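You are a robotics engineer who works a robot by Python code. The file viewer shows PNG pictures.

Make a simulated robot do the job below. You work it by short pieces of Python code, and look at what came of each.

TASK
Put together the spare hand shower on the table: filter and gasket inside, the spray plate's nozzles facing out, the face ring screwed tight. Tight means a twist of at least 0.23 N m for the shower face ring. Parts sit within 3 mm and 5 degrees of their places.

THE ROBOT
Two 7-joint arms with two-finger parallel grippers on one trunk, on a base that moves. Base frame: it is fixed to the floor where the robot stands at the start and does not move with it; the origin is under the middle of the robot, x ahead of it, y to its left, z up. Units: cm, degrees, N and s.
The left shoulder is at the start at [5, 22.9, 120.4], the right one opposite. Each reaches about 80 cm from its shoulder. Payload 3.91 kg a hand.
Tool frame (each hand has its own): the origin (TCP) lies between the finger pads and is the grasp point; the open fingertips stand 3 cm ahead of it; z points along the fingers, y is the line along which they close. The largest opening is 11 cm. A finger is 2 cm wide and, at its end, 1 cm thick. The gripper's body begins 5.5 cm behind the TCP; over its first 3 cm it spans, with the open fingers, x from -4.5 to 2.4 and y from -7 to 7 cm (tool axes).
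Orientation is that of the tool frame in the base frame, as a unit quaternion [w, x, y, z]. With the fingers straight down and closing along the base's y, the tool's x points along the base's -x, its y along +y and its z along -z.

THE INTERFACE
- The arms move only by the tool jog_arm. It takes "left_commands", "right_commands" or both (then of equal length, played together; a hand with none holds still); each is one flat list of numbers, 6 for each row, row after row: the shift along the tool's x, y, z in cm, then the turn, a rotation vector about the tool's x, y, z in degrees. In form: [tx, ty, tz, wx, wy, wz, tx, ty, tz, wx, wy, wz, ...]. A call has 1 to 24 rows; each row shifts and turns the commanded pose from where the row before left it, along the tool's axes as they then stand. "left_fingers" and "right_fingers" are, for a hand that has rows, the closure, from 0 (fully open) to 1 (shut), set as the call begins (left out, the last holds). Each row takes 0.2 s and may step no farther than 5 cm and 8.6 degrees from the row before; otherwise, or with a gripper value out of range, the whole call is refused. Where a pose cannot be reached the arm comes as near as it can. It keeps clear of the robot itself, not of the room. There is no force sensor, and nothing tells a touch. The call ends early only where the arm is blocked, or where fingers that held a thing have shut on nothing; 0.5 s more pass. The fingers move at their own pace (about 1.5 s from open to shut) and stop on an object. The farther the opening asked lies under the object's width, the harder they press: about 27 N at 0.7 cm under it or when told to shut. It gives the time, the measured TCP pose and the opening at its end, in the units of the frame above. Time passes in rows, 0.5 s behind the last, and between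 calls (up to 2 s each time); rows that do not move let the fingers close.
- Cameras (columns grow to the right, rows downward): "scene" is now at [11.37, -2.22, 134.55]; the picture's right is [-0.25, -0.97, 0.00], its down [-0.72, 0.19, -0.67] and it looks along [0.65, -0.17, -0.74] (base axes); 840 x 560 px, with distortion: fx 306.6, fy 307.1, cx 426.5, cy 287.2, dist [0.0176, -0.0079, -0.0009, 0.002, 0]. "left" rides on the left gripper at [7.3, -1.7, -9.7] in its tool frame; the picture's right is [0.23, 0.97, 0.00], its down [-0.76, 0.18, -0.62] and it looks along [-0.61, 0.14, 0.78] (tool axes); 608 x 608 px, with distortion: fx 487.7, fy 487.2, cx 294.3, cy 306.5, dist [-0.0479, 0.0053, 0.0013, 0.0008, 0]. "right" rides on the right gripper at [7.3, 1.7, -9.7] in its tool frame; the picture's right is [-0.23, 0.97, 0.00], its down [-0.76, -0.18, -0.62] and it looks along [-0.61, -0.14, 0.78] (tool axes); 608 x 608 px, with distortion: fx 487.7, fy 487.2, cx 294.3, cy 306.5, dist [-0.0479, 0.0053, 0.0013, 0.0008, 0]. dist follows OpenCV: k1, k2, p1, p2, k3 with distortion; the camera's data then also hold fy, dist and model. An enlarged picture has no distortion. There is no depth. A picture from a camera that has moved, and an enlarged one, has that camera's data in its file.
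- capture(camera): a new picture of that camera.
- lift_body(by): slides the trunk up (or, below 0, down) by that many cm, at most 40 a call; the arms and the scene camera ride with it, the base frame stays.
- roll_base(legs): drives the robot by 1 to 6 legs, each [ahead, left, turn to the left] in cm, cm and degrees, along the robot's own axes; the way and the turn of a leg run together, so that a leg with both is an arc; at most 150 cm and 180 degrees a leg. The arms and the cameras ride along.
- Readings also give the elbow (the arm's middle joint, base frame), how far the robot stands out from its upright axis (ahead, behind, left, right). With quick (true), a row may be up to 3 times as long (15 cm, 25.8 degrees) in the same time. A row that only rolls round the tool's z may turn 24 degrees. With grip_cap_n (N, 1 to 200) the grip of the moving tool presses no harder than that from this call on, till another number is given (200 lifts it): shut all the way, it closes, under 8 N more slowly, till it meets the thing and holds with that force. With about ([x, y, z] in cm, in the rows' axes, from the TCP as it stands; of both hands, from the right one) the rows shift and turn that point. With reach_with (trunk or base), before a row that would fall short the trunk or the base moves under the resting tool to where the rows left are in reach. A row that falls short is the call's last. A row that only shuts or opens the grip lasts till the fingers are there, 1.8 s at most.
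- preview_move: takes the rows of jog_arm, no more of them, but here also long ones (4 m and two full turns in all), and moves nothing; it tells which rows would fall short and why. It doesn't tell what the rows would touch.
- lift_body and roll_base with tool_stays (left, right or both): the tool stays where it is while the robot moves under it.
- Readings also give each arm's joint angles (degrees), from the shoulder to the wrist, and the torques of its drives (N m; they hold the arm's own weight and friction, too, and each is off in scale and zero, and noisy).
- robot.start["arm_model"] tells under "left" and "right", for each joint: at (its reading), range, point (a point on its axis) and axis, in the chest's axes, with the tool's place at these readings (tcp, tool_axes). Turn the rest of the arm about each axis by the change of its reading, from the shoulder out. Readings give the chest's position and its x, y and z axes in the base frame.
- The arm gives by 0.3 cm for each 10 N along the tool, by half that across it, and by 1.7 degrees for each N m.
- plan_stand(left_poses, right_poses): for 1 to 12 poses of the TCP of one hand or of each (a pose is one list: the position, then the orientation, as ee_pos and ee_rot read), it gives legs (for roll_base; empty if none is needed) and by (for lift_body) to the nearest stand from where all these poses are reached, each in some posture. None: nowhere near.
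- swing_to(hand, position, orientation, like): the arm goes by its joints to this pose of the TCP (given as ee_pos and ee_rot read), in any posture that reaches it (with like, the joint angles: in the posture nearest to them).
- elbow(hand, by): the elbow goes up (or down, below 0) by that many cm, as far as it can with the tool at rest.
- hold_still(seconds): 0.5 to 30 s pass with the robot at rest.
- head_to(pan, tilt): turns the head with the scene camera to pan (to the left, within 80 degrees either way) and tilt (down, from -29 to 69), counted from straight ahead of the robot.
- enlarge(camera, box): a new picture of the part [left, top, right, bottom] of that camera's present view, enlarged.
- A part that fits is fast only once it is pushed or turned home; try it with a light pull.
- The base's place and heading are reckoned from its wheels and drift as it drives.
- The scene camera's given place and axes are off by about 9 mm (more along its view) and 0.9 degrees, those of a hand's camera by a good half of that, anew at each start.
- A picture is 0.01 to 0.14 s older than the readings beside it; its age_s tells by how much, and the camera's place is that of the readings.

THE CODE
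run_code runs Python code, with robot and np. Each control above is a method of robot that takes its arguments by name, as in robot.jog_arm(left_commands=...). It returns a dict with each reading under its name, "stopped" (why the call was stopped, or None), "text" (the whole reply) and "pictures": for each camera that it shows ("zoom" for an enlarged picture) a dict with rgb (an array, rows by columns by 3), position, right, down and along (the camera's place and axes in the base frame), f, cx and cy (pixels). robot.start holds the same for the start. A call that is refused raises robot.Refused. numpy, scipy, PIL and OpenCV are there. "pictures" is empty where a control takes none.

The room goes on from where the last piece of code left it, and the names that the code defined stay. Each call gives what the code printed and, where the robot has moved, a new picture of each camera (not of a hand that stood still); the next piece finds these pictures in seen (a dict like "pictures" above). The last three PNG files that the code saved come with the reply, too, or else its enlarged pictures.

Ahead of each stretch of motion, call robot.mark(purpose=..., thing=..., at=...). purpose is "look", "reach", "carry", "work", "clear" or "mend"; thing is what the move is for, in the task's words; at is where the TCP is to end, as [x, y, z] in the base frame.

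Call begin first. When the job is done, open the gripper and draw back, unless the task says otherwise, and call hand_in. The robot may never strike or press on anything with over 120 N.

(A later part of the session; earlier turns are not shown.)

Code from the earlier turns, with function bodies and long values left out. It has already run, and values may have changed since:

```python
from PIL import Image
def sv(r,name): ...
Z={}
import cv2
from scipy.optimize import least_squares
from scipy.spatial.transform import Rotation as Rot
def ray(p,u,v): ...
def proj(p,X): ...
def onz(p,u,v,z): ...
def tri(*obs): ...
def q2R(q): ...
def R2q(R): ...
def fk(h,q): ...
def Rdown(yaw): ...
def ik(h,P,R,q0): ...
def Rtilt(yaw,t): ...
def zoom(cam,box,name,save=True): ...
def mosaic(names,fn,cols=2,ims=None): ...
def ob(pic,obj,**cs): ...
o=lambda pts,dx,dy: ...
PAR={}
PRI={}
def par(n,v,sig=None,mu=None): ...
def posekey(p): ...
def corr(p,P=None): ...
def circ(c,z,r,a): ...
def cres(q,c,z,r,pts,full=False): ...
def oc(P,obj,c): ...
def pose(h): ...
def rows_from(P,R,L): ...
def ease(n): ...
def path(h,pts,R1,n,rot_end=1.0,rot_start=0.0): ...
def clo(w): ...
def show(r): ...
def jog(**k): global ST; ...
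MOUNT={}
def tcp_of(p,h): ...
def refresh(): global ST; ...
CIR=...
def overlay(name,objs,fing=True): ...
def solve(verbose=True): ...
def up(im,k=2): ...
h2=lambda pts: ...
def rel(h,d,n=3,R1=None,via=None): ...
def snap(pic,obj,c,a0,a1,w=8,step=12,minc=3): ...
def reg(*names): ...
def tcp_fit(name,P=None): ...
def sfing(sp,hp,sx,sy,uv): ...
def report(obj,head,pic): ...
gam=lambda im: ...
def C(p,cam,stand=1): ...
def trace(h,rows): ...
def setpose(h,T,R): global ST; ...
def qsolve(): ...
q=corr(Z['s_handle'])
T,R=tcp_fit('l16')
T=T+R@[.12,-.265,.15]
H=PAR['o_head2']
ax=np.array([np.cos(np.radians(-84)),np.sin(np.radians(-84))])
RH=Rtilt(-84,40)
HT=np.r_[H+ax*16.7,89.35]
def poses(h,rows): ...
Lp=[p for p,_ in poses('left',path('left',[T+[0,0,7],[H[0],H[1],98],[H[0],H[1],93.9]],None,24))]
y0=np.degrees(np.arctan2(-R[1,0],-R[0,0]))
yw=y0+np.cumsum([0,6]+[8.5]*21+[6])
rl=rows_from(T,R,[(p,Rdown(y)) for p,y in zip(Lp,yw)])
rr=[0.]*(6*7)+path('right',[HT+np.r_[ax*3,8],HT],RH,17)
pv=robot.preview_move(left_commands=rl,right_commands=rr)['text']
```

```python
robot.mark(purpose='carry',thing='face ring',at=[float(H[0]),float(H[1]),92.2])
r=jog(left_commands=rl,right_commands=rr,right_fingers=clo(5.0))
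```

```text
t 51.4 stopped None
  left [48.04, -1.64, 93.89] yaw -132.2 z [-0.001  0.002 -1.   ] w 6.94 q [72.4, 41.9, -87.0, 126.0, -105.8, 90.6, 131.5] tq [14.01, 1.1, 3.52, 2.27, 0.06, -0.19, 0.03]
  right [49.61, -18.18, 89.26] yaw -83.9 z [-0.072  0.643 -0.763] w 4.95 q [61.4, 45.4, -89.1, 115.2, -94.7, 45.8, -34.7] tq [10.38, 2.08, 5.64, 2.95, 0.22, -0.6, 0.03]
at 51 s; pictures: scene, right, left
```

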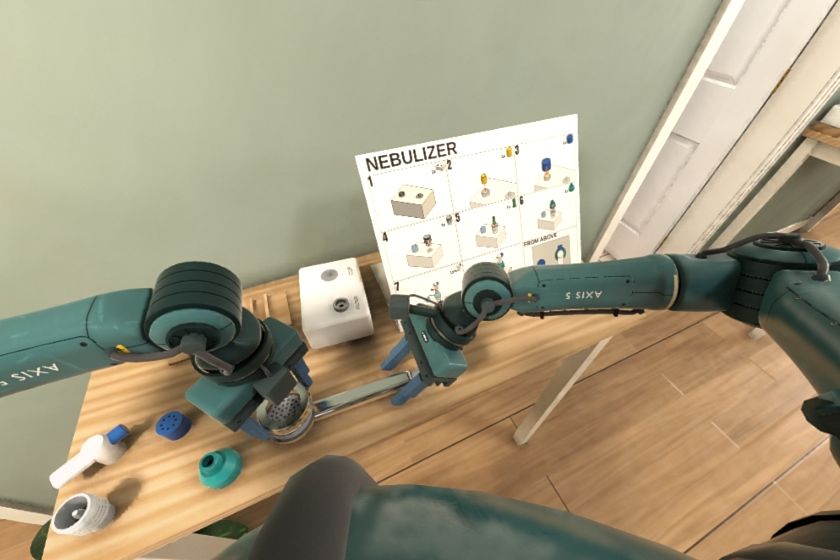

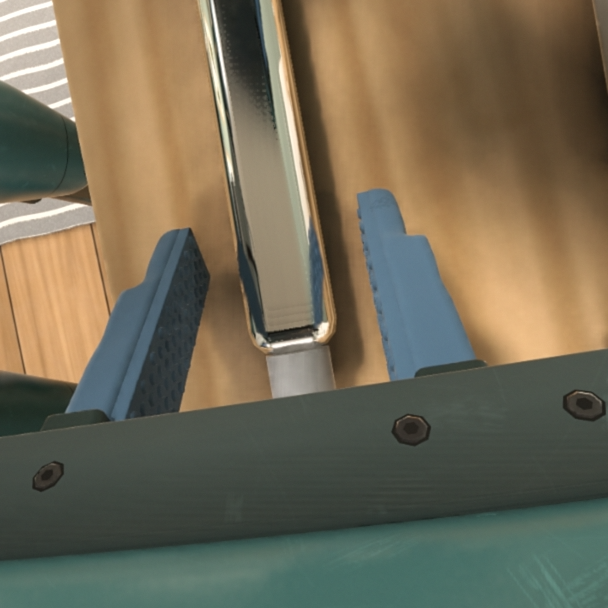

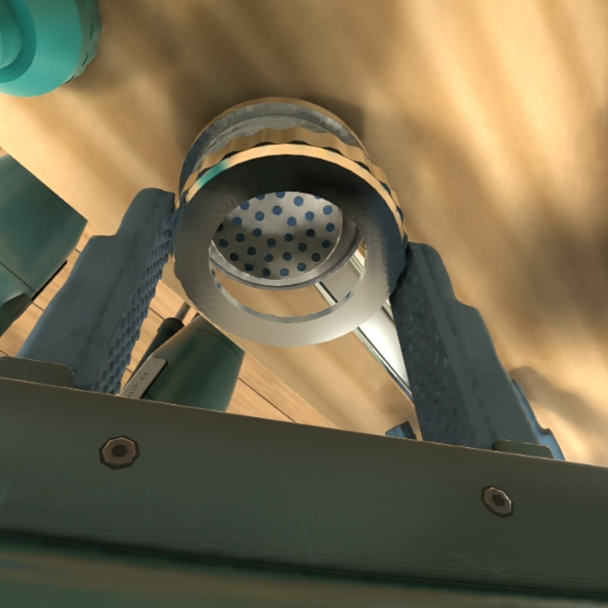

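```python
refresh()
zoom('left',[130,70,460,400],'l18',0);zoom('scene',[230,375,350,455],'s18',0);zoom('scene',[340,335,460,415],'s18_h',0);zoom('right',[110,40,460,390],'r18',0);reg('l18','s18')
P,R=pose('left');par('o_ringH',[P[0],P[1],P[2]-89.35],[1,1,1]);CIR['ringH']=CIR['ring']
Image.fromarray(up(overlay('l18',['head2','ringH']))).save('a.png');mosaic(None,'b.png',1,[overlay('s18',['head2','ringH']),overlay('s18_h',[])])
im=overlay('r18',[]);nrm=np.array([-ax[1],ax[0]])
for s_ in np.arange(8,19,.5):
    for k in(-1.4,0,1.4):
        u,v=proj(corr(Z['r18']),np.r_[H+ax*s_+nrm*k,87.4])[0];cv2.circle(im,(int(u),int(v)),1,(255,0,0),-1)
Image.fromarray(up(im)).save('c.png')
```

```text
at 51 s; pictures: a.png, b.png, c.png
```

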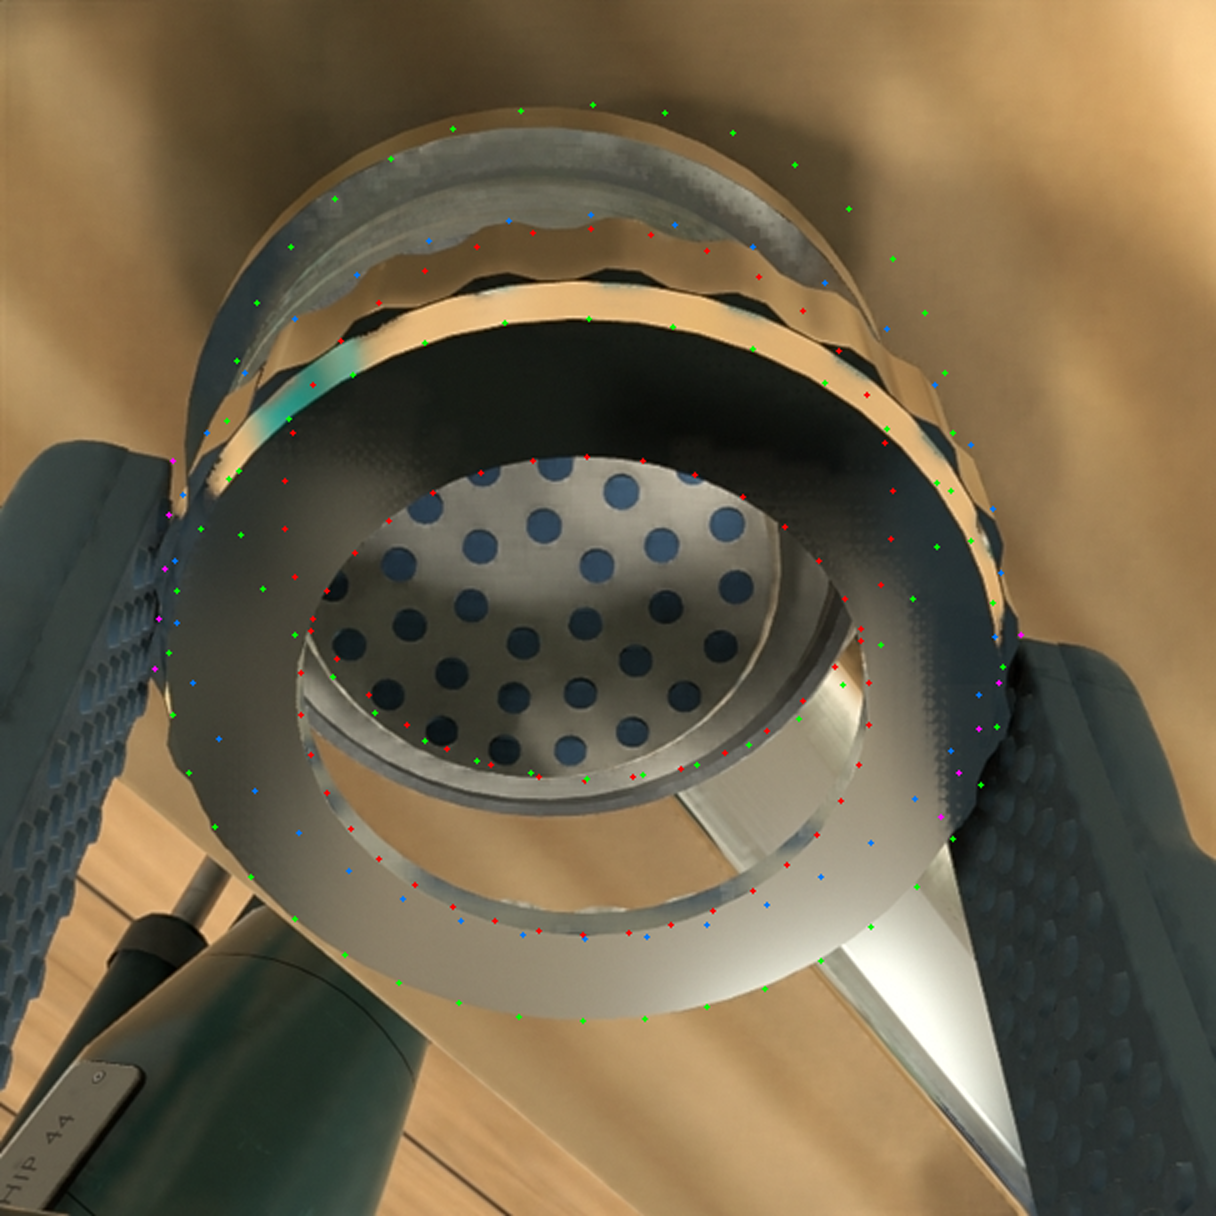

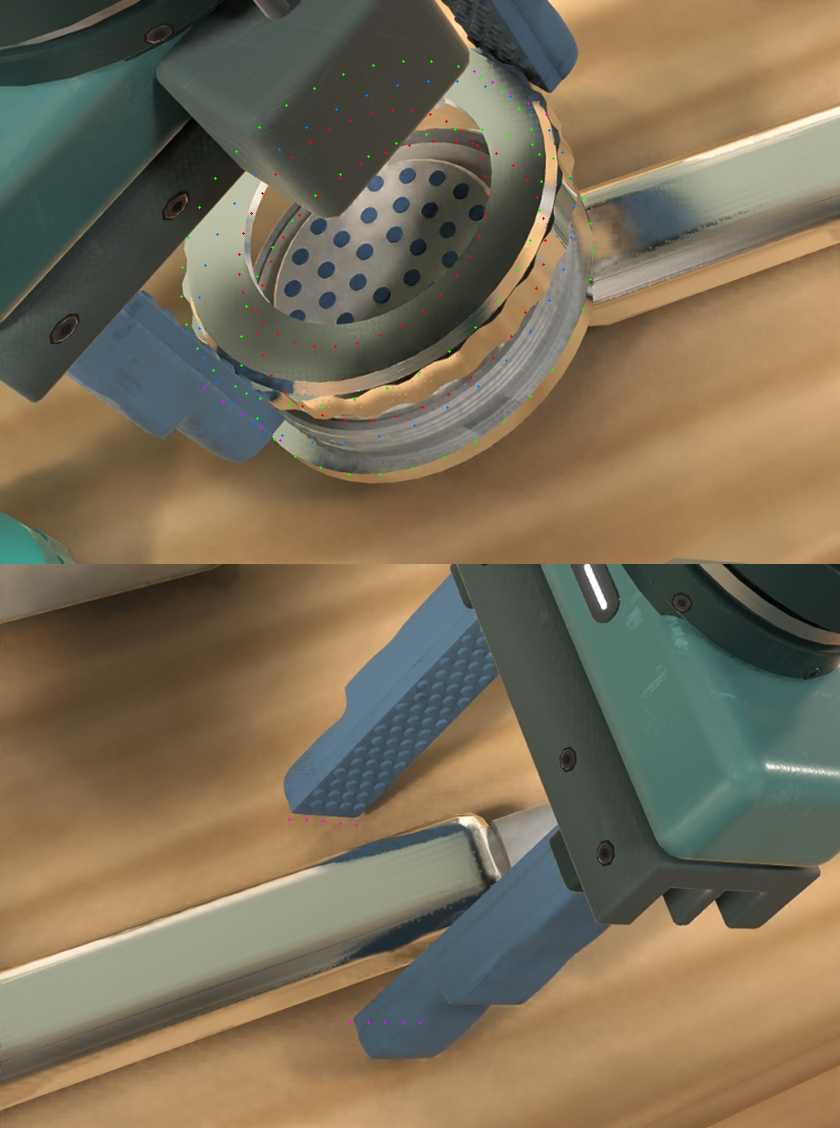

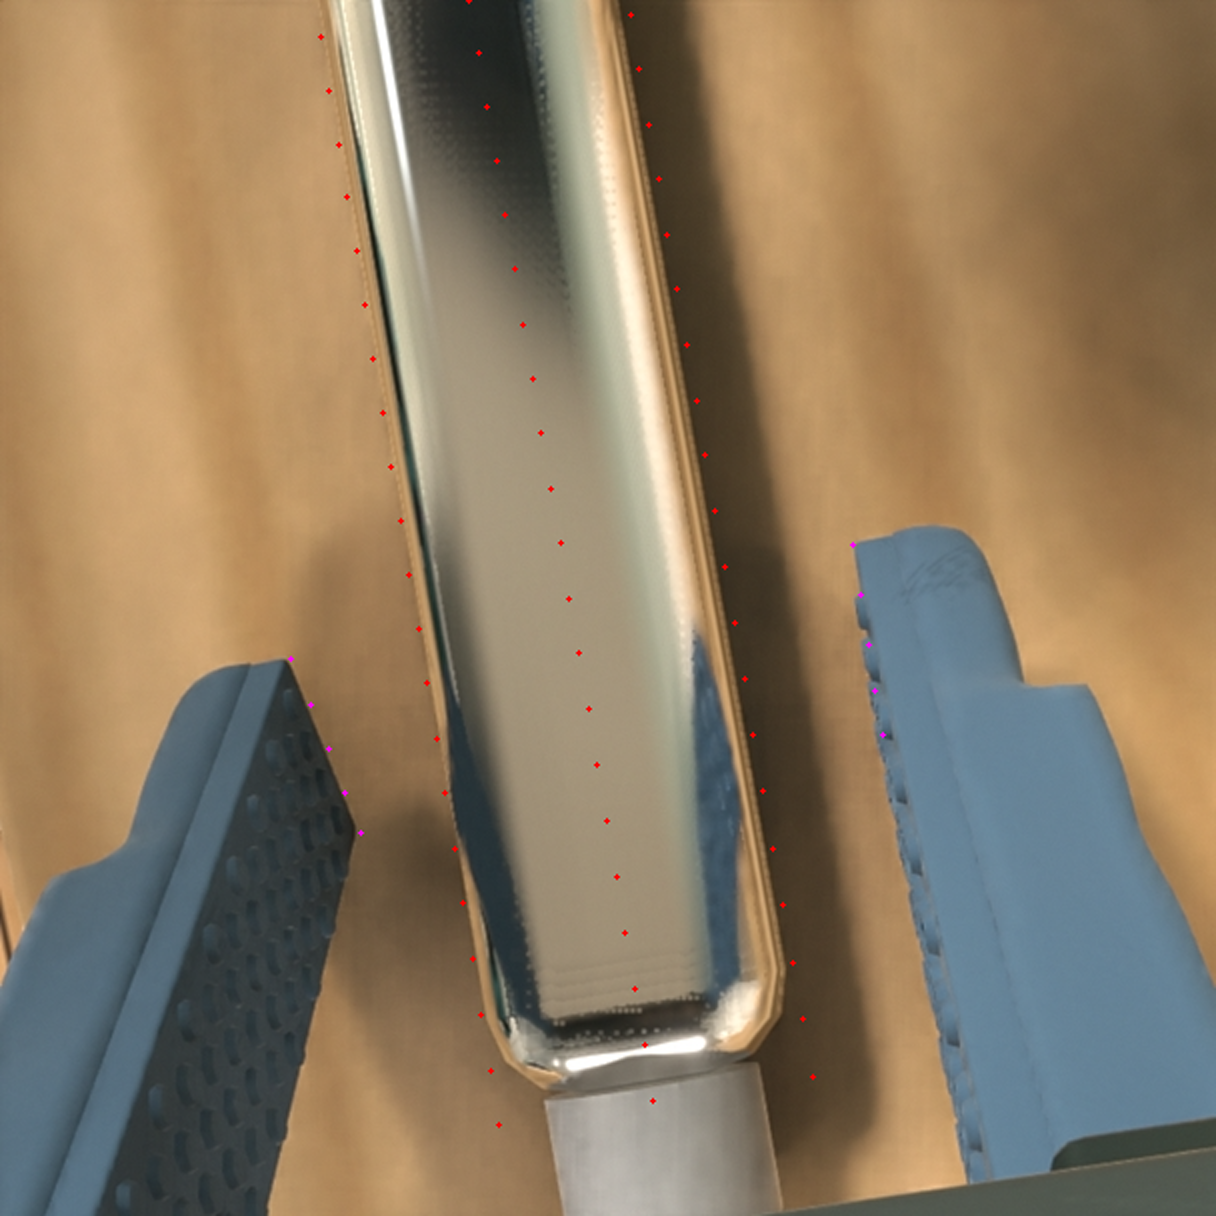

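```python
print(pose('left')[0])
robot.mark(purpose='reach',thing='hand shower handle',at=[float(x) for x in HT])
r=jog(right_commands=[0]*6,right_fingers=1.0,grip_cap_n=20)
```

```text
[47.774 -1.748 93.775]
t 52.6 stopped None
  left [48.04, -1.64, 93.91] yaw -132.4 z [ 0.     0.004 -1.   ] w 6.94 q [72.4, 41.9, -87.0, 126.0, -105.7, 90.6, 131.3] tq [14.4, 0.32, 3.49, 2.26, 0.07, -0.11, 0.07]
  right [49.66, -18.2, 89.28] yaw -83.8 z [-0.072  0.642 -0.763] w 2.64 q [61.4, 45.4, -89.0, 115.1, -94.6, 45.8, -34.9] tq [10.09, 1.94, 5.4, 3.09, 0.27, -0.62, -0.03]
at 53 s; pictures: scene, right
```

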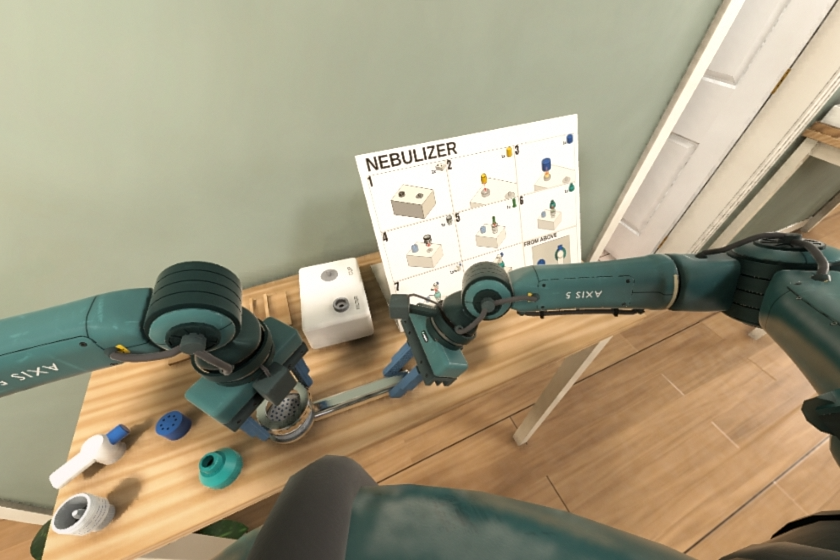

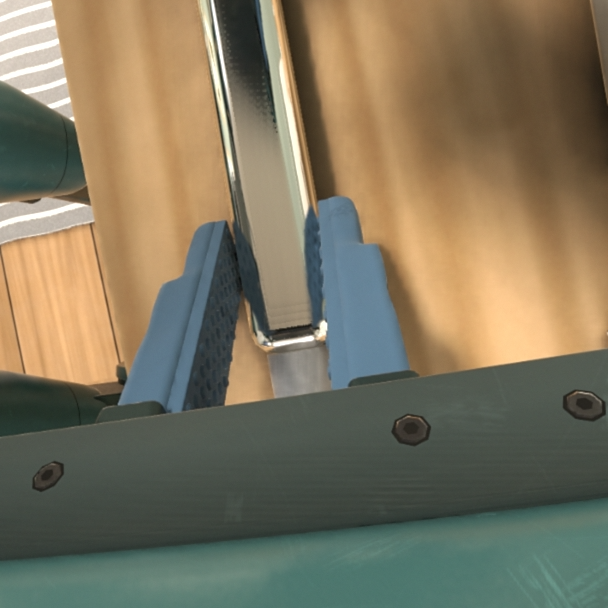

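```python
refresh();print(pose('left')[0])
zoom('left',[130,70,460,400],'l19',0);zoom('scene',[230,375,350,455],'s19',0);reg('l19','s19')
CIR['plateS']=['pn']
Image.fromarray(up(gam(Z['l19']['rgb']))).save('a.png');Image.fromarray(up(overlay('s19',['head2','plateS']))).save('b.png')
```

```text
[47.876 -1.662 93.988]
at 53 s; pictures: a.png, b.png
```

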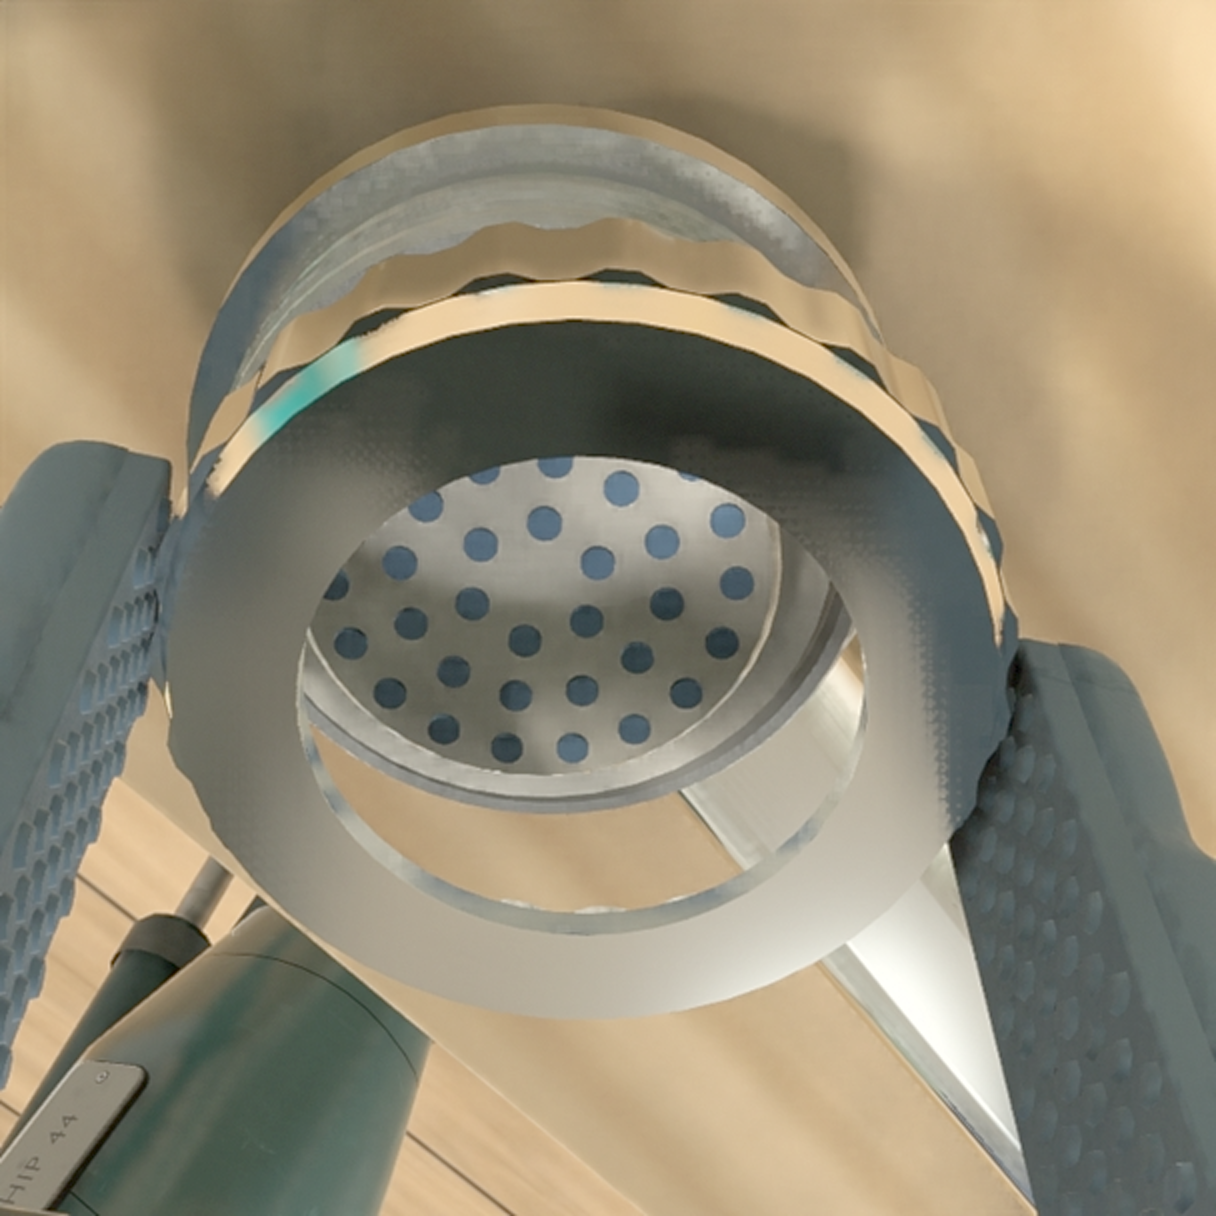

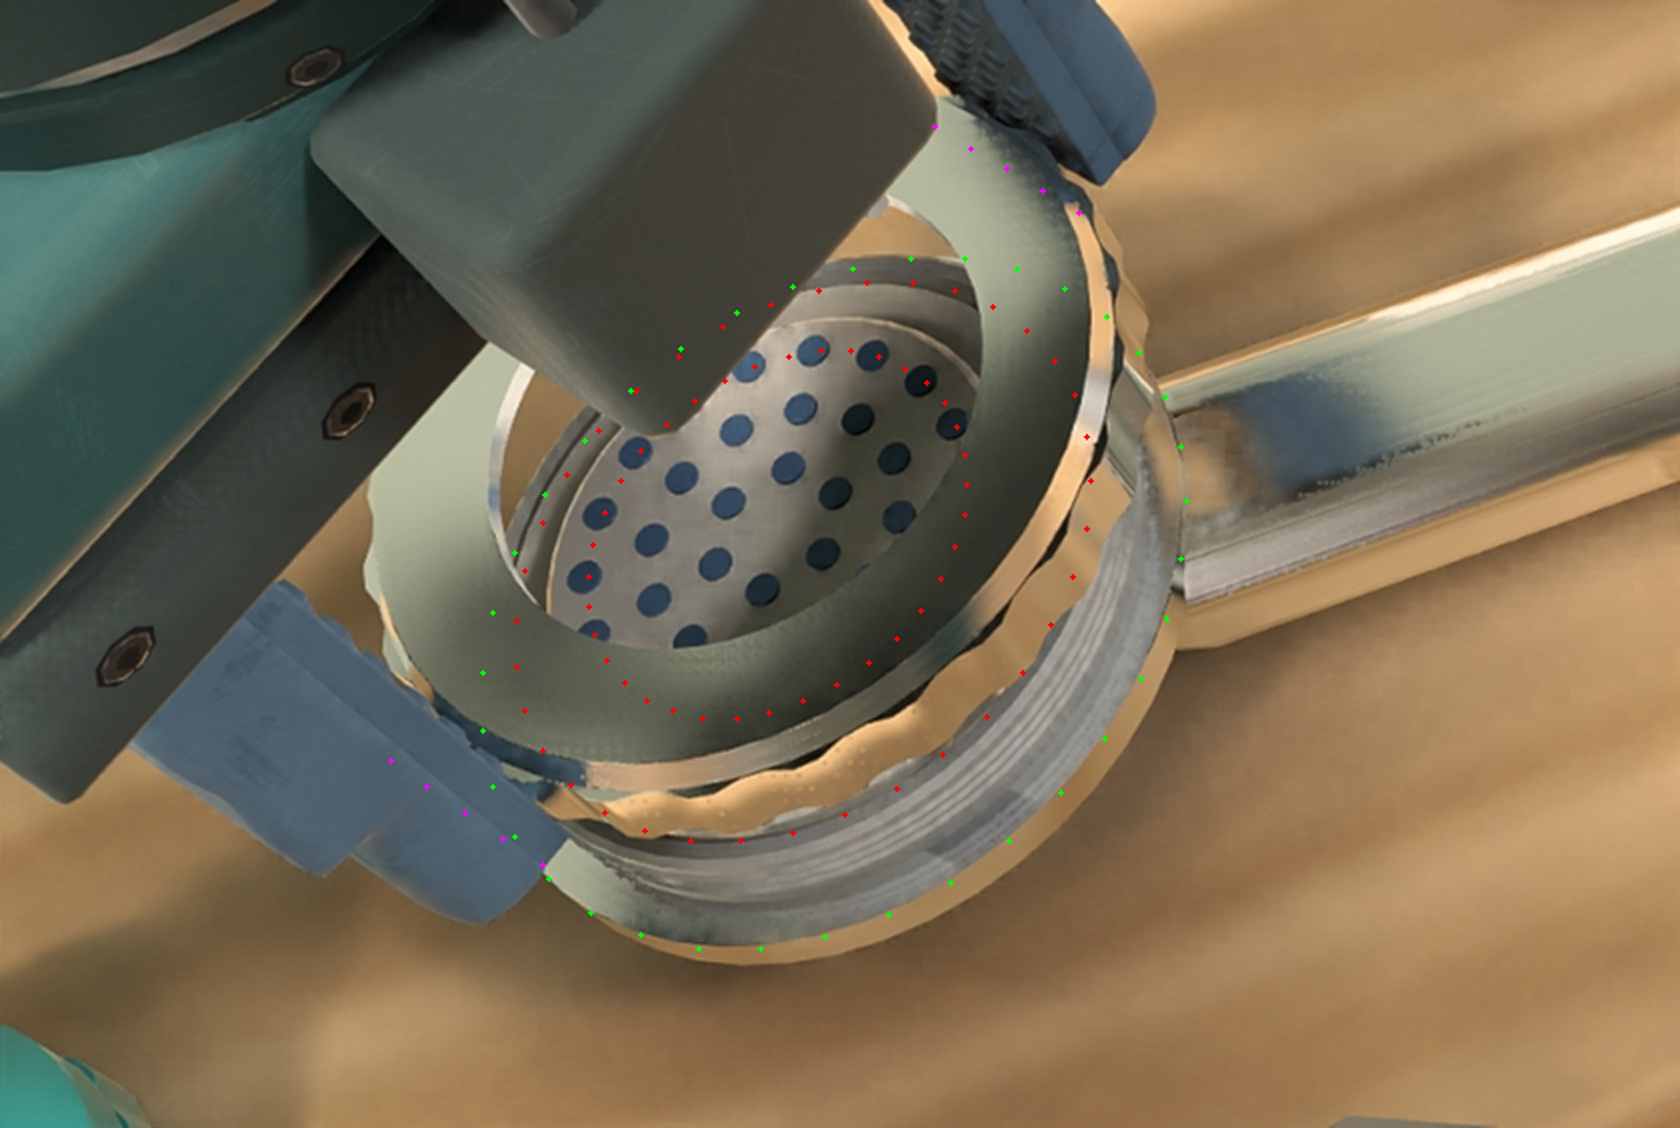

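```python
par('o_head3',PAR['o_head2']);CIR['head3']=['rin','fl'];par('o_plateS3',PAR['o_plateS'],[1,1,.03]);CIR['plateS3']=['pn']
RNG=dict(ri=h2([(296,705),(868,705),(582,456),(582,935)]),ro=h2([(582,320),(582,1019),(164,660),(1003,670)]),rb=h2([(621,216),(510,222),(730,240),(395,257)]))
ob('l19','ringH',**RNG)
ob('l19','head3',fl=h2([(545,124),(187,450),(300,214),(790,216)]),rout=h2([(550,813)]))
ob('l19','plateS3',pn=h2([(727,520),(736,582),(722,642),(686,692),(634,728),(572,747),(506,746),(443,729),(390,692),(351,643)]))
ob('s19','plateS3',pn=h2([(584,576),(600,513),(635,452),(812,350),(872,355),(920,380)]))
ob('s19','head3',fl=snap('s19','head3','fl',-60,50,5,15))
ob('s19','ringH',ri=h2([(488,490),(680,648),(982,345),(880,547)]),ro=h2([(620,764),(1091,315),(940,637)]))
qsolve();report('ringH','head3','l19');T,R=tcp_fit('l19')
print(PAR['o_head3'],PAR['o_plateS3'],PAR['o_ringH'],'ring bottom',PAR['c_rb'][0]+PAR['o_ringH'][2],'in tool',R.T@(np.r_[PAR['o_ringH'][:2],PAR['c_ro'][0]+PAR['o_ringH'][2]]-T),PAR['cam_left'].round(2),PAR[posekey(Z['l19'])].round(2),'fl',PAR['c_fl'])
mosaic(None,'a.png',2,[overlay('l19',['head3','ringH']),overlay('s19',['head3','ringH'])])
```

```text
cost 426.7 n 1131 []
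offset to go [-0.295  0.236] tcp [48.16 -1.78 93.83] tip [48.15 -1.77 90.83] rim top 89.18 z [-0.004  0.002 -1.   ]
[47.84513569 -1.55140876] [47.78543702 -1.48288698  1.33755721] [48.13979927 -1.78745136  4.45373826] ring bottom 90.45258322796697 in tool [-0.01973812 -0.00023358  1.97134204] [ 0.03 -0.21 -0.27 -0.23 -0.15 -0.03] [ 0.29 -0.12  0.1   0.03  0.06  0.02] fl [88.11600407  3.44606294]
at 53 s; pictures: a.png
```

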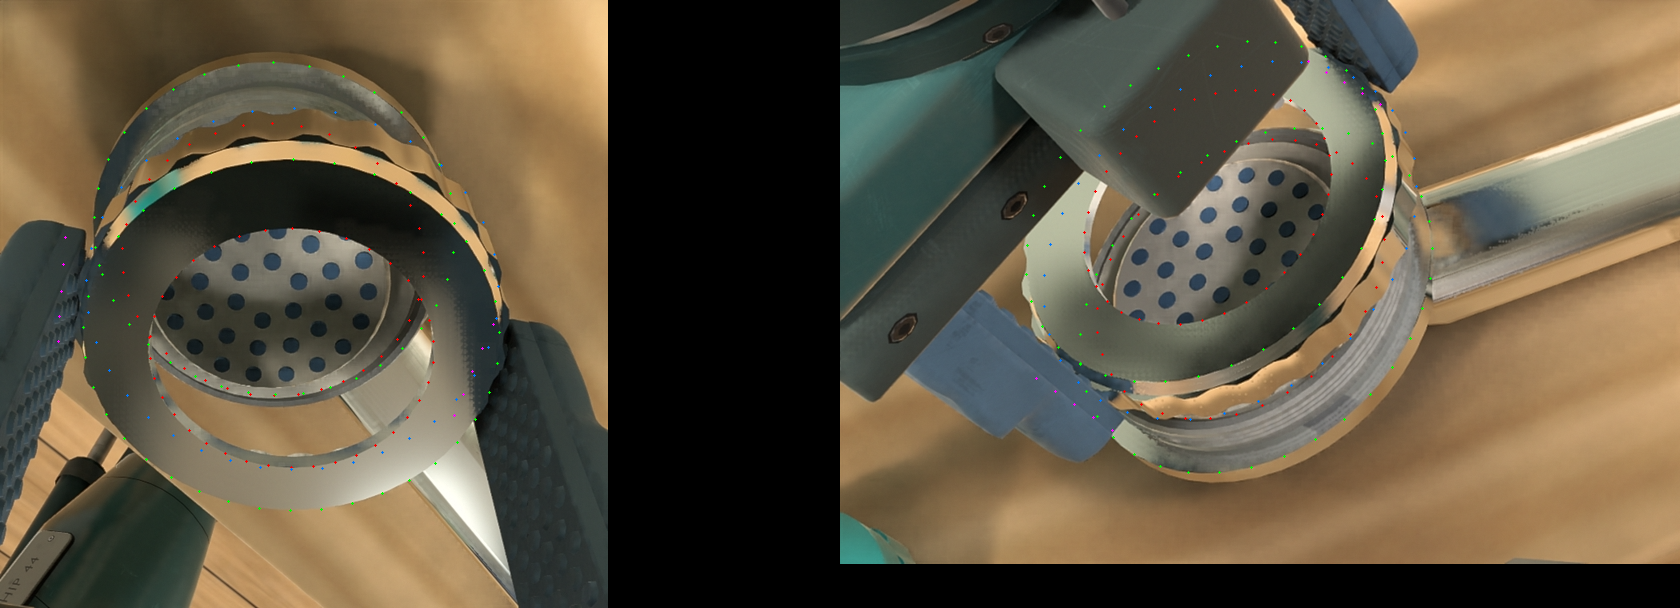

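```python
robot.mark(purpose='carry',thing='face ring',at=[47.85,-1.55,92.2])
d=np.array([-.295,.236,-1.15]);r=jog(left_commands=rel('left',d,4,via=[d*[1,1,.4]]))
```

```text
t 53.9 stopped None
  left [47.96, -1.49, 92.58] yaw -132.4 z [ 0.     0.004 -1.   ] w 6.94 q [71.0, 42.5, -88.0, 125.9, -107.7, 89.5, 130.9] tq [13.76, 0.17, 3.28, 2.04, -0.04, -0.17, 0.09]
  right [49.66, -18.2, 89.28] yaw -83.8 z [-0.072  0.642 -0.763] w 2.64 q [61.4, 45.4, -89.0, 115.1, -94.6, 45.8, -34.9] tq [10.36, 1.16, 5.24, 2.62, 0.23, -0.59, 0.06]
at 54 s; pictures: scene, left
```

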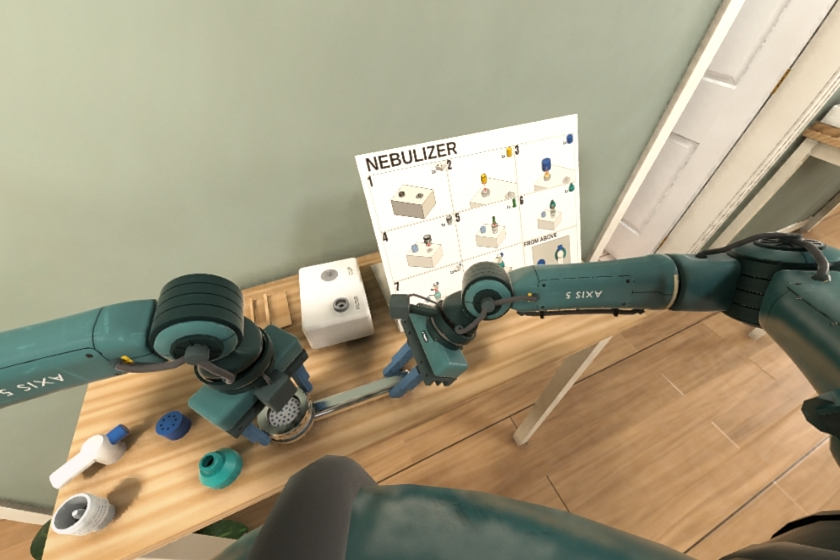

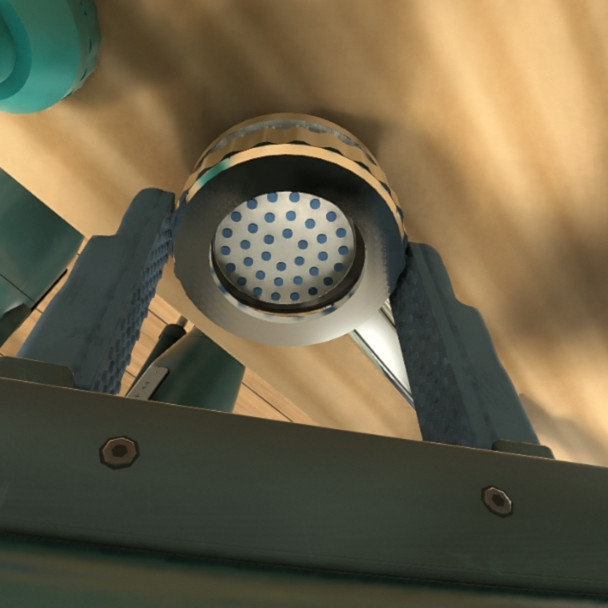

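```python
refresh();print(pose('left')[0])
zoom('left',[130,70,460,400],'l20',0);zoom('scene',[230,375,350,455],'s20',0);reg('l20','s20')
par('o_ringH2',PAR['o_ringH']+d,[1,1,1]);CIR['ringH2']=['ri','ro']
Image.fromarray(up(gam(Z['l20']['rgb']))).save('a.png');Image.fromarray(up(overlay('s20',['head3','ringH2'],False))).save('b.png')
```

```text
[47.55  -1.447 92.602]
at 54 s; pictures: a.png, b.png
```

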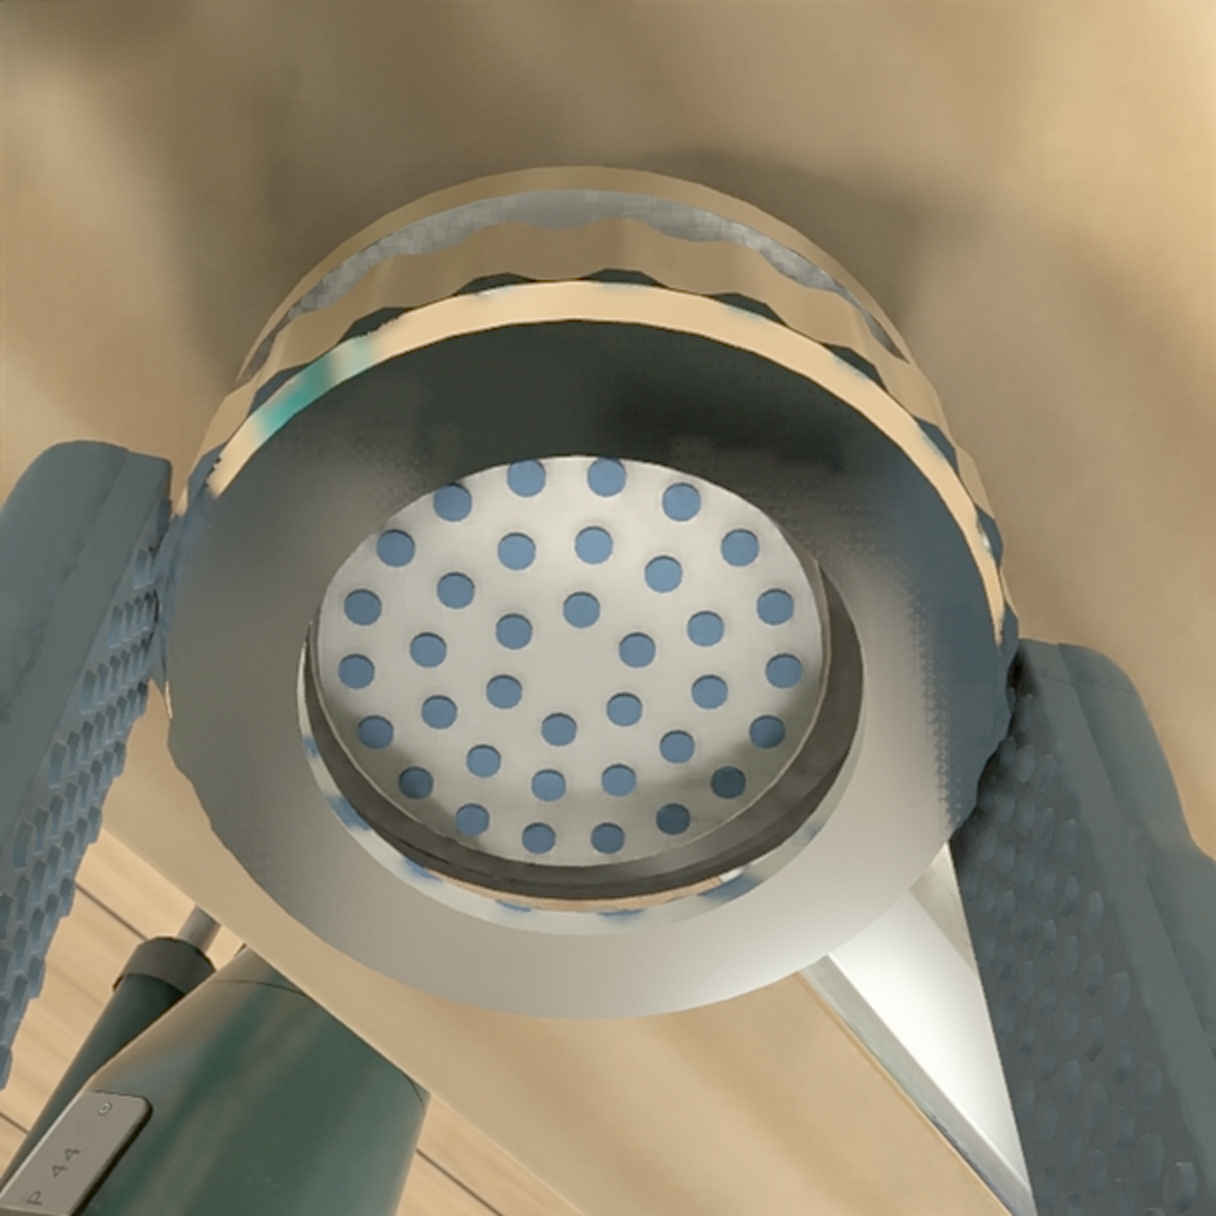

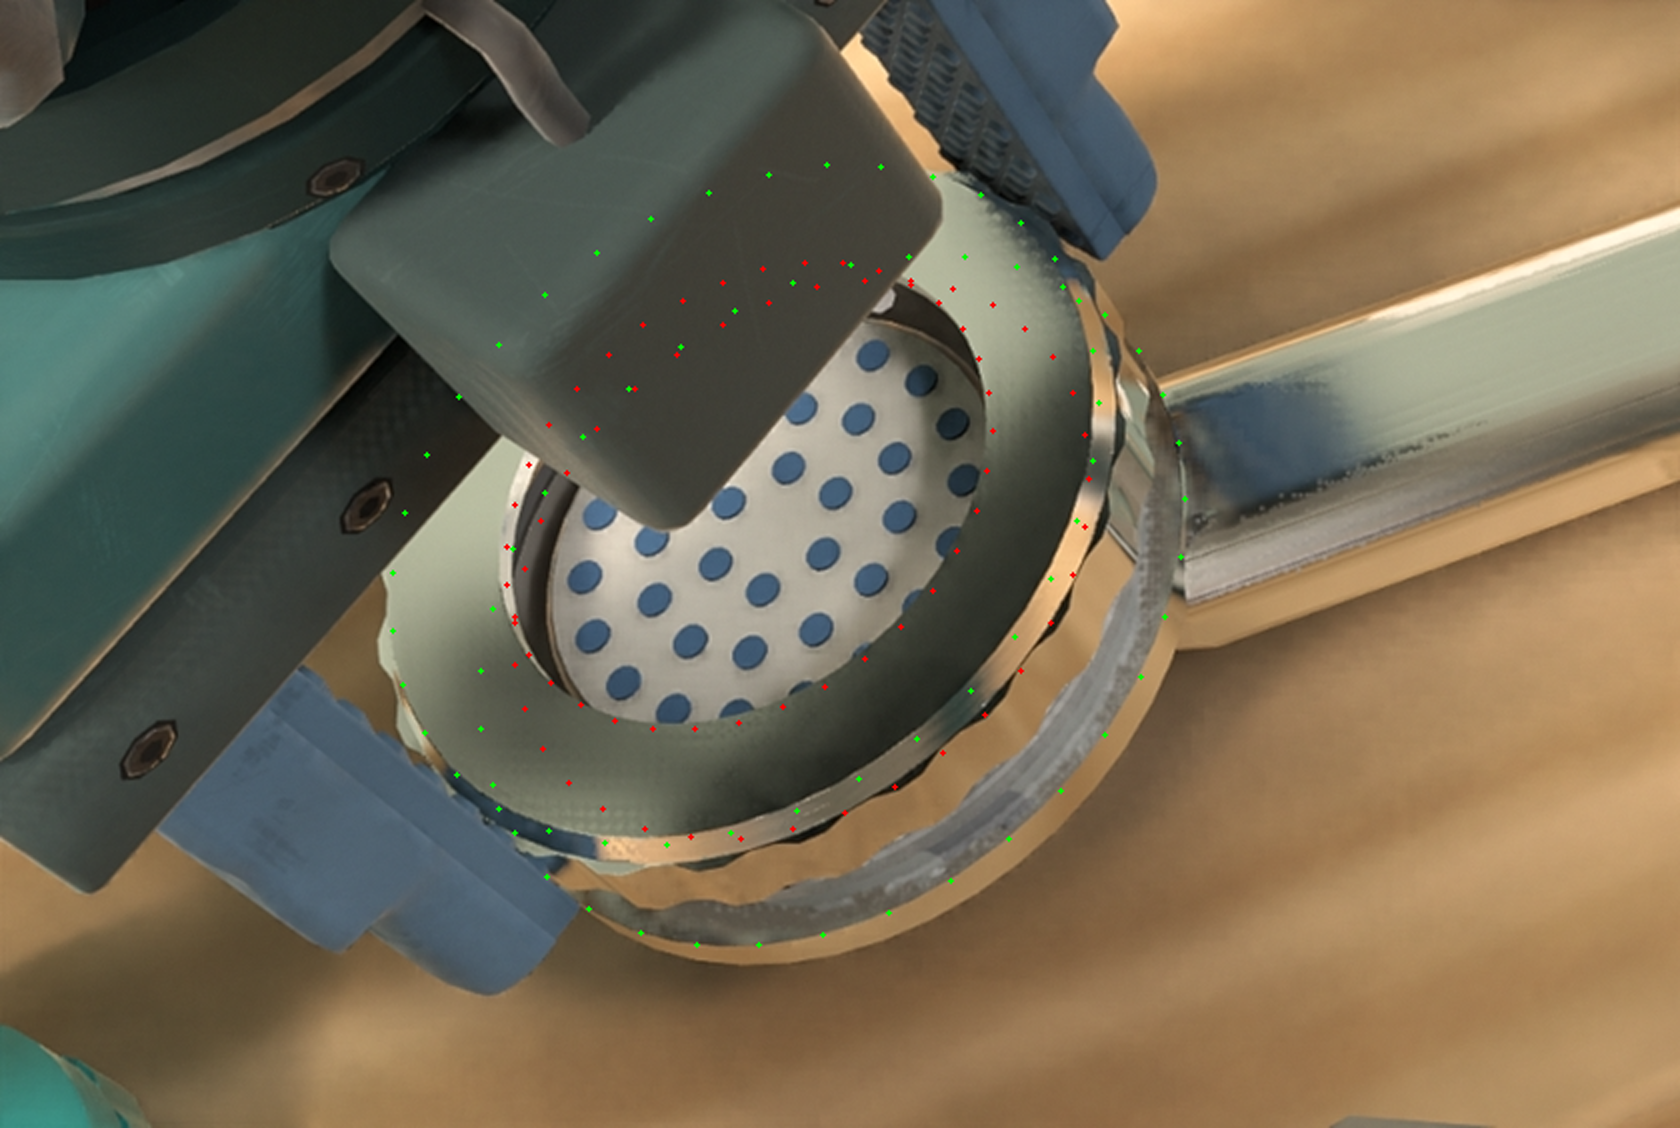

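```python
ob('l20','ringH2',**RNG)
ob('l20','head3',fl=h2([(575,190),(330,273),(820,272)]))
ob('l20','plateS3',pn=h2([(681,501),(740,547),(775,606),(783,670),(766,731),(728,782),(673,818),(607,837),(538,837),(472,819),(415,783),(375,732),(356,671),(362,607),(395,548)]))
ob('s20','plateS3',pn=h2([(584,576),(593,635),(623,682),(872,355),(920,380),(952,423)]))
ob('s20','head3',fl=snap('s20','head3','fl',-50,50,4,15))
ob('s20','ringH2',ri=h2([(500,560),(675,723),(986,415)]),ro=h2([(635,837),(1092,395)]))
qsolve();report('ringH2','head3','l20');print('ring bottom',PAR['c_rb'][0]+PAR['o_ringH2'][2])
d=np.r_[PAR['o_head3']-PAR['o_ringH2'][:2],88.7-(PAR['c_rb'][0]+PAR['o_ringH2'][2])];print(d)
if np.linalg.norm(d[:2])<.2 and d[2]>-.9:
    r=jog(left_commands=rel('left',d,4,via=[d*[1,1,.2]]))
```

```text
cost 441.3 n 1188 []
offset to go [-0.098 -0.065] tcp [47.89 -1.49 92.61] tip [47.88 -1.48 89.62] rim top 89.2 z [-0.003  0.003 -1.   ]
ring bottom 89.27207683909499
[-0.097853   -0.06473462 -0.57207684]
t 54.9 stopped None
  left [47.84, -1.35, 92.11] yaw -132.4 z [-0.002  0.004 -1.   ] w 6.95 q [70.3, 42.5, -88.5, 125.8, -108.6, 89.0, 130.9] tq [13.99, 0.52, 3.62, 2.48, 0.0, -0.12, 0.01]
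  right [49.65, -18.18, 89.28] yaw -83.8 z [-0.072  0.642 -0.763] w 2.64 q [61.4, 45.4, -89.0, 115.1, -94.6, 45.8, -34.9] tq [10.63, 1.9, 5.47, 2.32, 0.26, -0.47, 0.01]
at 55 s; pictures: scene, left
```

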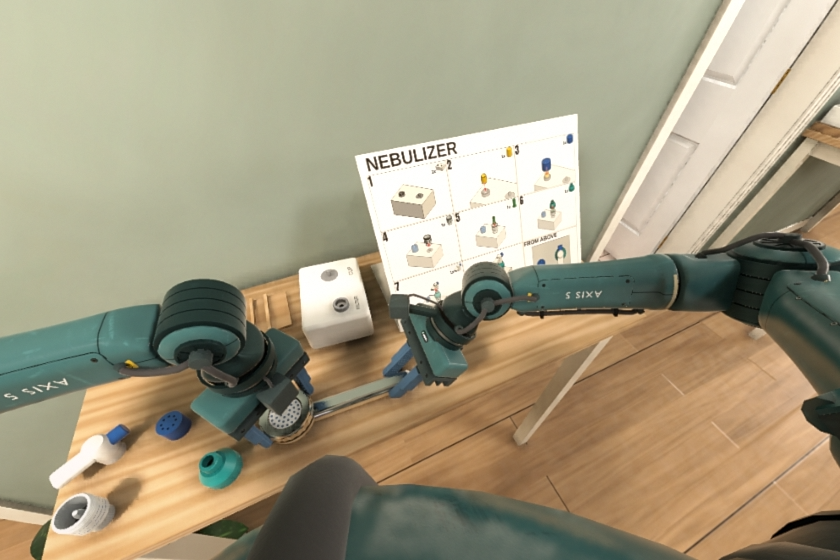

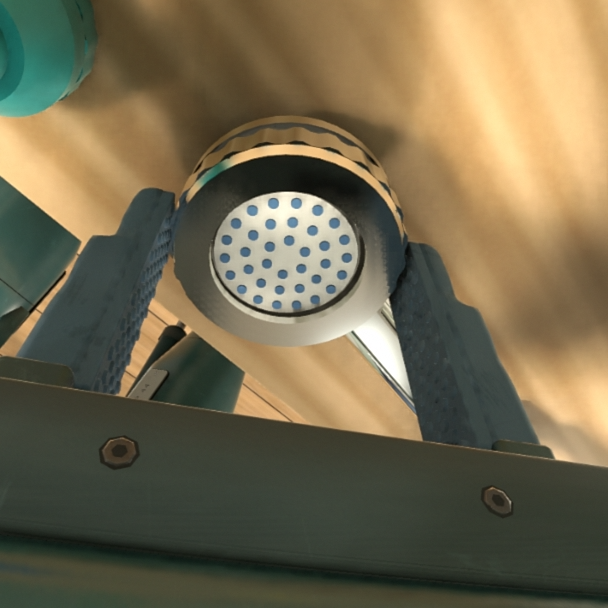

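```python
refresh()
def blobs(name):
    im=Z[name]['rgb'].astype(float);m=((im[...,2]+4)/(im[...,0]+4)>1.35).astype(np.uint8)
    m=cv2.morphologyEx(m,cv2.MORPH_OPEN,np.ones((3,3),np.uint8))
    n,l,st,c=cv2.connectedComponentsWithStats(m)
    return np.array([c[i] for i in range(1,n) if 150<st[i,4]<420 and .72<st[i,3]/st[i,2]<1.15 and st[i,4]>.68*st[i,2]*st[i,3] and np.hypot(c[i][0]-291,c[i][1]-345)<150])
def toolcam(name):
    p=dict(Z[name]);t,M=MOUNT['left'];p.update(position=t,right=M[:,0],down=M[:,1],along=M[:,2]);return corr(p,{'cam_left':PAR['cam_left']})
b=blobs('l20');X=np.array([onz(corr(Z['l20']),u,v,PAR['c_pn'][0]+PAR['o_plateS3'][2]) for u,v in b])[:,:2]-PAR['o_plateS3'][:2]
rad=np.hypot(*X.T);ang=np.degrees(np.arctan2(X[:,1],X[:,0]));print(len(b))
NZ=[]
for lo,hi,n in((0,.9,6),(.9,1.5,12),(1.5,2.2,18)):
    k=(rad>lo)&(rad<hi);ph=np.angle(np.exp(1j*np.radians(ang[k])*n).mean())/n;print(rad[k].mean(),rad[k].std(),np.degrees(ph))
    NZ+=[(rad[k].mean()*np.cos(ph+2*np.pi*i/n),rad[k].mean()*np.sin(ph+2*np.pi*i/n),0) for i in range(n)]
NZ=np.array(NZ)
def plate_in_tool(name,yaw=None):
    q=toolcam(name);b=blobs(name);R=q2R(Z[name]['st']['left_ee_rot']);yaw=np.degrees(np.arctan2(-R[1,0],-R[0,0])) if yaw is None else yaw
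    def f(x,tilt=False):
        Rm=Rdown(x[3]).T
        if tilt: Rm=Rot.from_rotvec(np.radians([x[4],x[5],0])).as_matrix()@Rm
        u=proj(q,NZ@Rm.T+x[:3]);D=b[:,None]-u[None];return D[np.arange(len(b)),np.linalg.norm(D,axis=2).argmin(1)].ravel()
    best=min((least_squares(f,[a,c,z,yaw],loss='soft_l1') for z in(1.5,1.8,2.1,2.4,2.8) for a in(-.15,.15) for c in(-.15,.15)),key=lambda r:r.cost)
    t=least_squares(f,np.r_[best.x,0,0],args=(True,),loss='soft_l1')
    hd=best.x[:3]+Rdown(best.x[3]).T@np.r_[PAR['o_head3']-PAR['o_plateS3'][:2],0]
    print(name,'n',len(b),'nozzles in tool',best.x.round(2),'rms',np.sqrt((best.fun**2).mean()).round(2),'tilt',t.x[4:].round(1),'head axis in tool',hd[:2].round(2),'tcp z',round(PAR['c_pn'][0]+PAR['o_plateS3'][2]+best.x[2],2))
    return best.x
plate_in_tool('l20')
zoom('left',[130,70,460,400],'l21',0);zoom('scene',[230,375,350,455],'s21',0)
plate_in_tool('l21')
mosaic(None,'a.png',2,[gam(Z['l21']['rgb']),overlay('s21',['head3'],False)])
```

```text
36
0.598320258503526 0.0036953786747281774 -8.944740065147723
1.1978712755839043 0.0041001029294663845 -8.976564197580227
1.7969482349884462 0.003534461069610271 -8.982581533803005
l20 n 36 nozzles in tool [  -0.1    -0.1     2.81 -132.1 ] rms 0.13 tilt [-0.3 -0.1] head axis in tool [-0.11 -0.02] tcp z 92.61
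l21 n 36 nozzles in tool [  -0.01   -0.07    2.27 -132.12] rms 0.11 tilt [-0.2  0.1] head axis in tool [-0.02  0.01] tcp z 92.07
at 55 s; pictures: a.png
```

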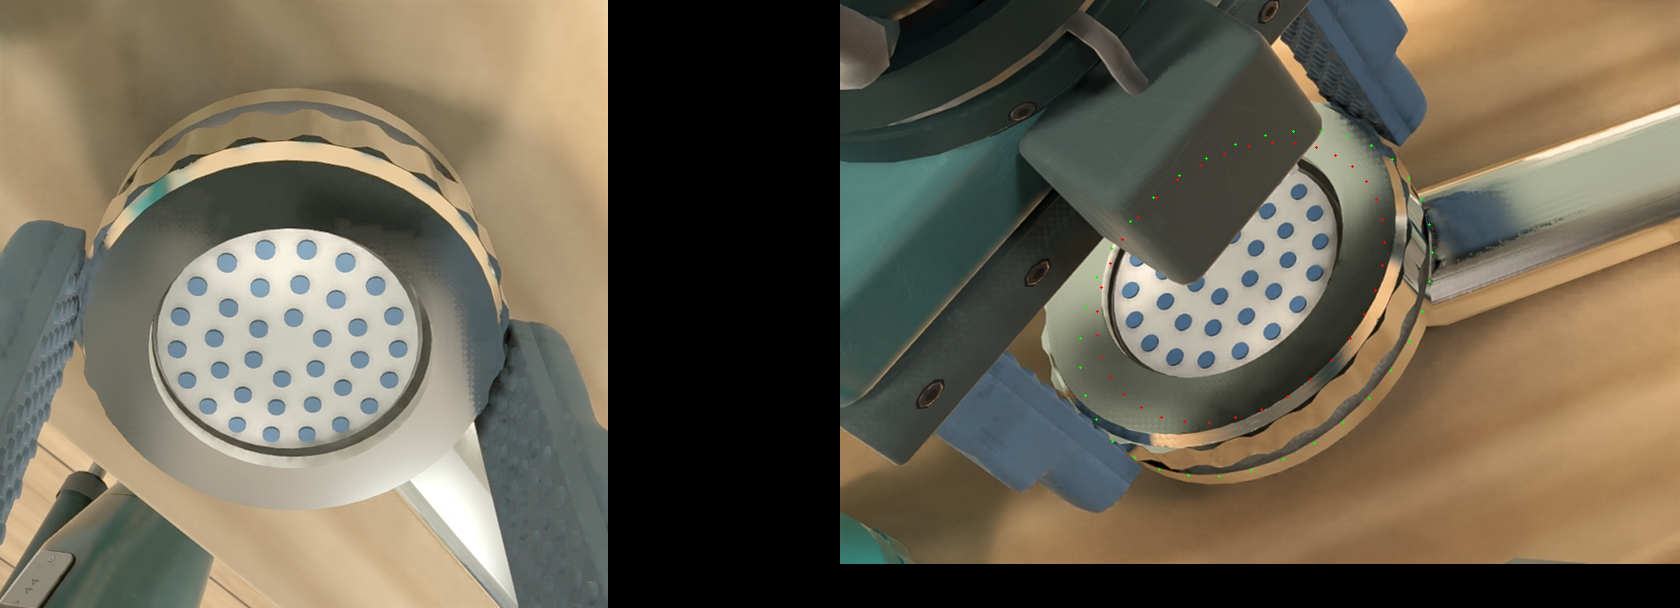

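```python
robot.mark(purpose='work',thing='face ring',at=[47.85,-1.55,91.8])
r=jog(left_commands=[0,0,.125,0,0,0]*2)
```

```text
t 55.8 stopped None
  left [47.84, -1.36, 92.1] yaw -132.5 z [-0.001  0.002 -1.   ] w 6.94 q [70.3, 42.5, -88.4, 125.8, -108.7, 89.0, 130.9] tq [12.47, 0.53, 2.63, 1.74, 0.06, -0.22, 0.07]
  right [49.65, -18.19, 89.28] yaw -83.8 z [-0.072  0.642 -0.763] w 2.64 q [61.4, 45.4, -89.0, 115.0, -94.6, 45.8, -34.9] tq [10.53, 1.96, 5.47, 2.83, 0.22, -0.51, 0.05]
at 56 s; pictures: scene
```

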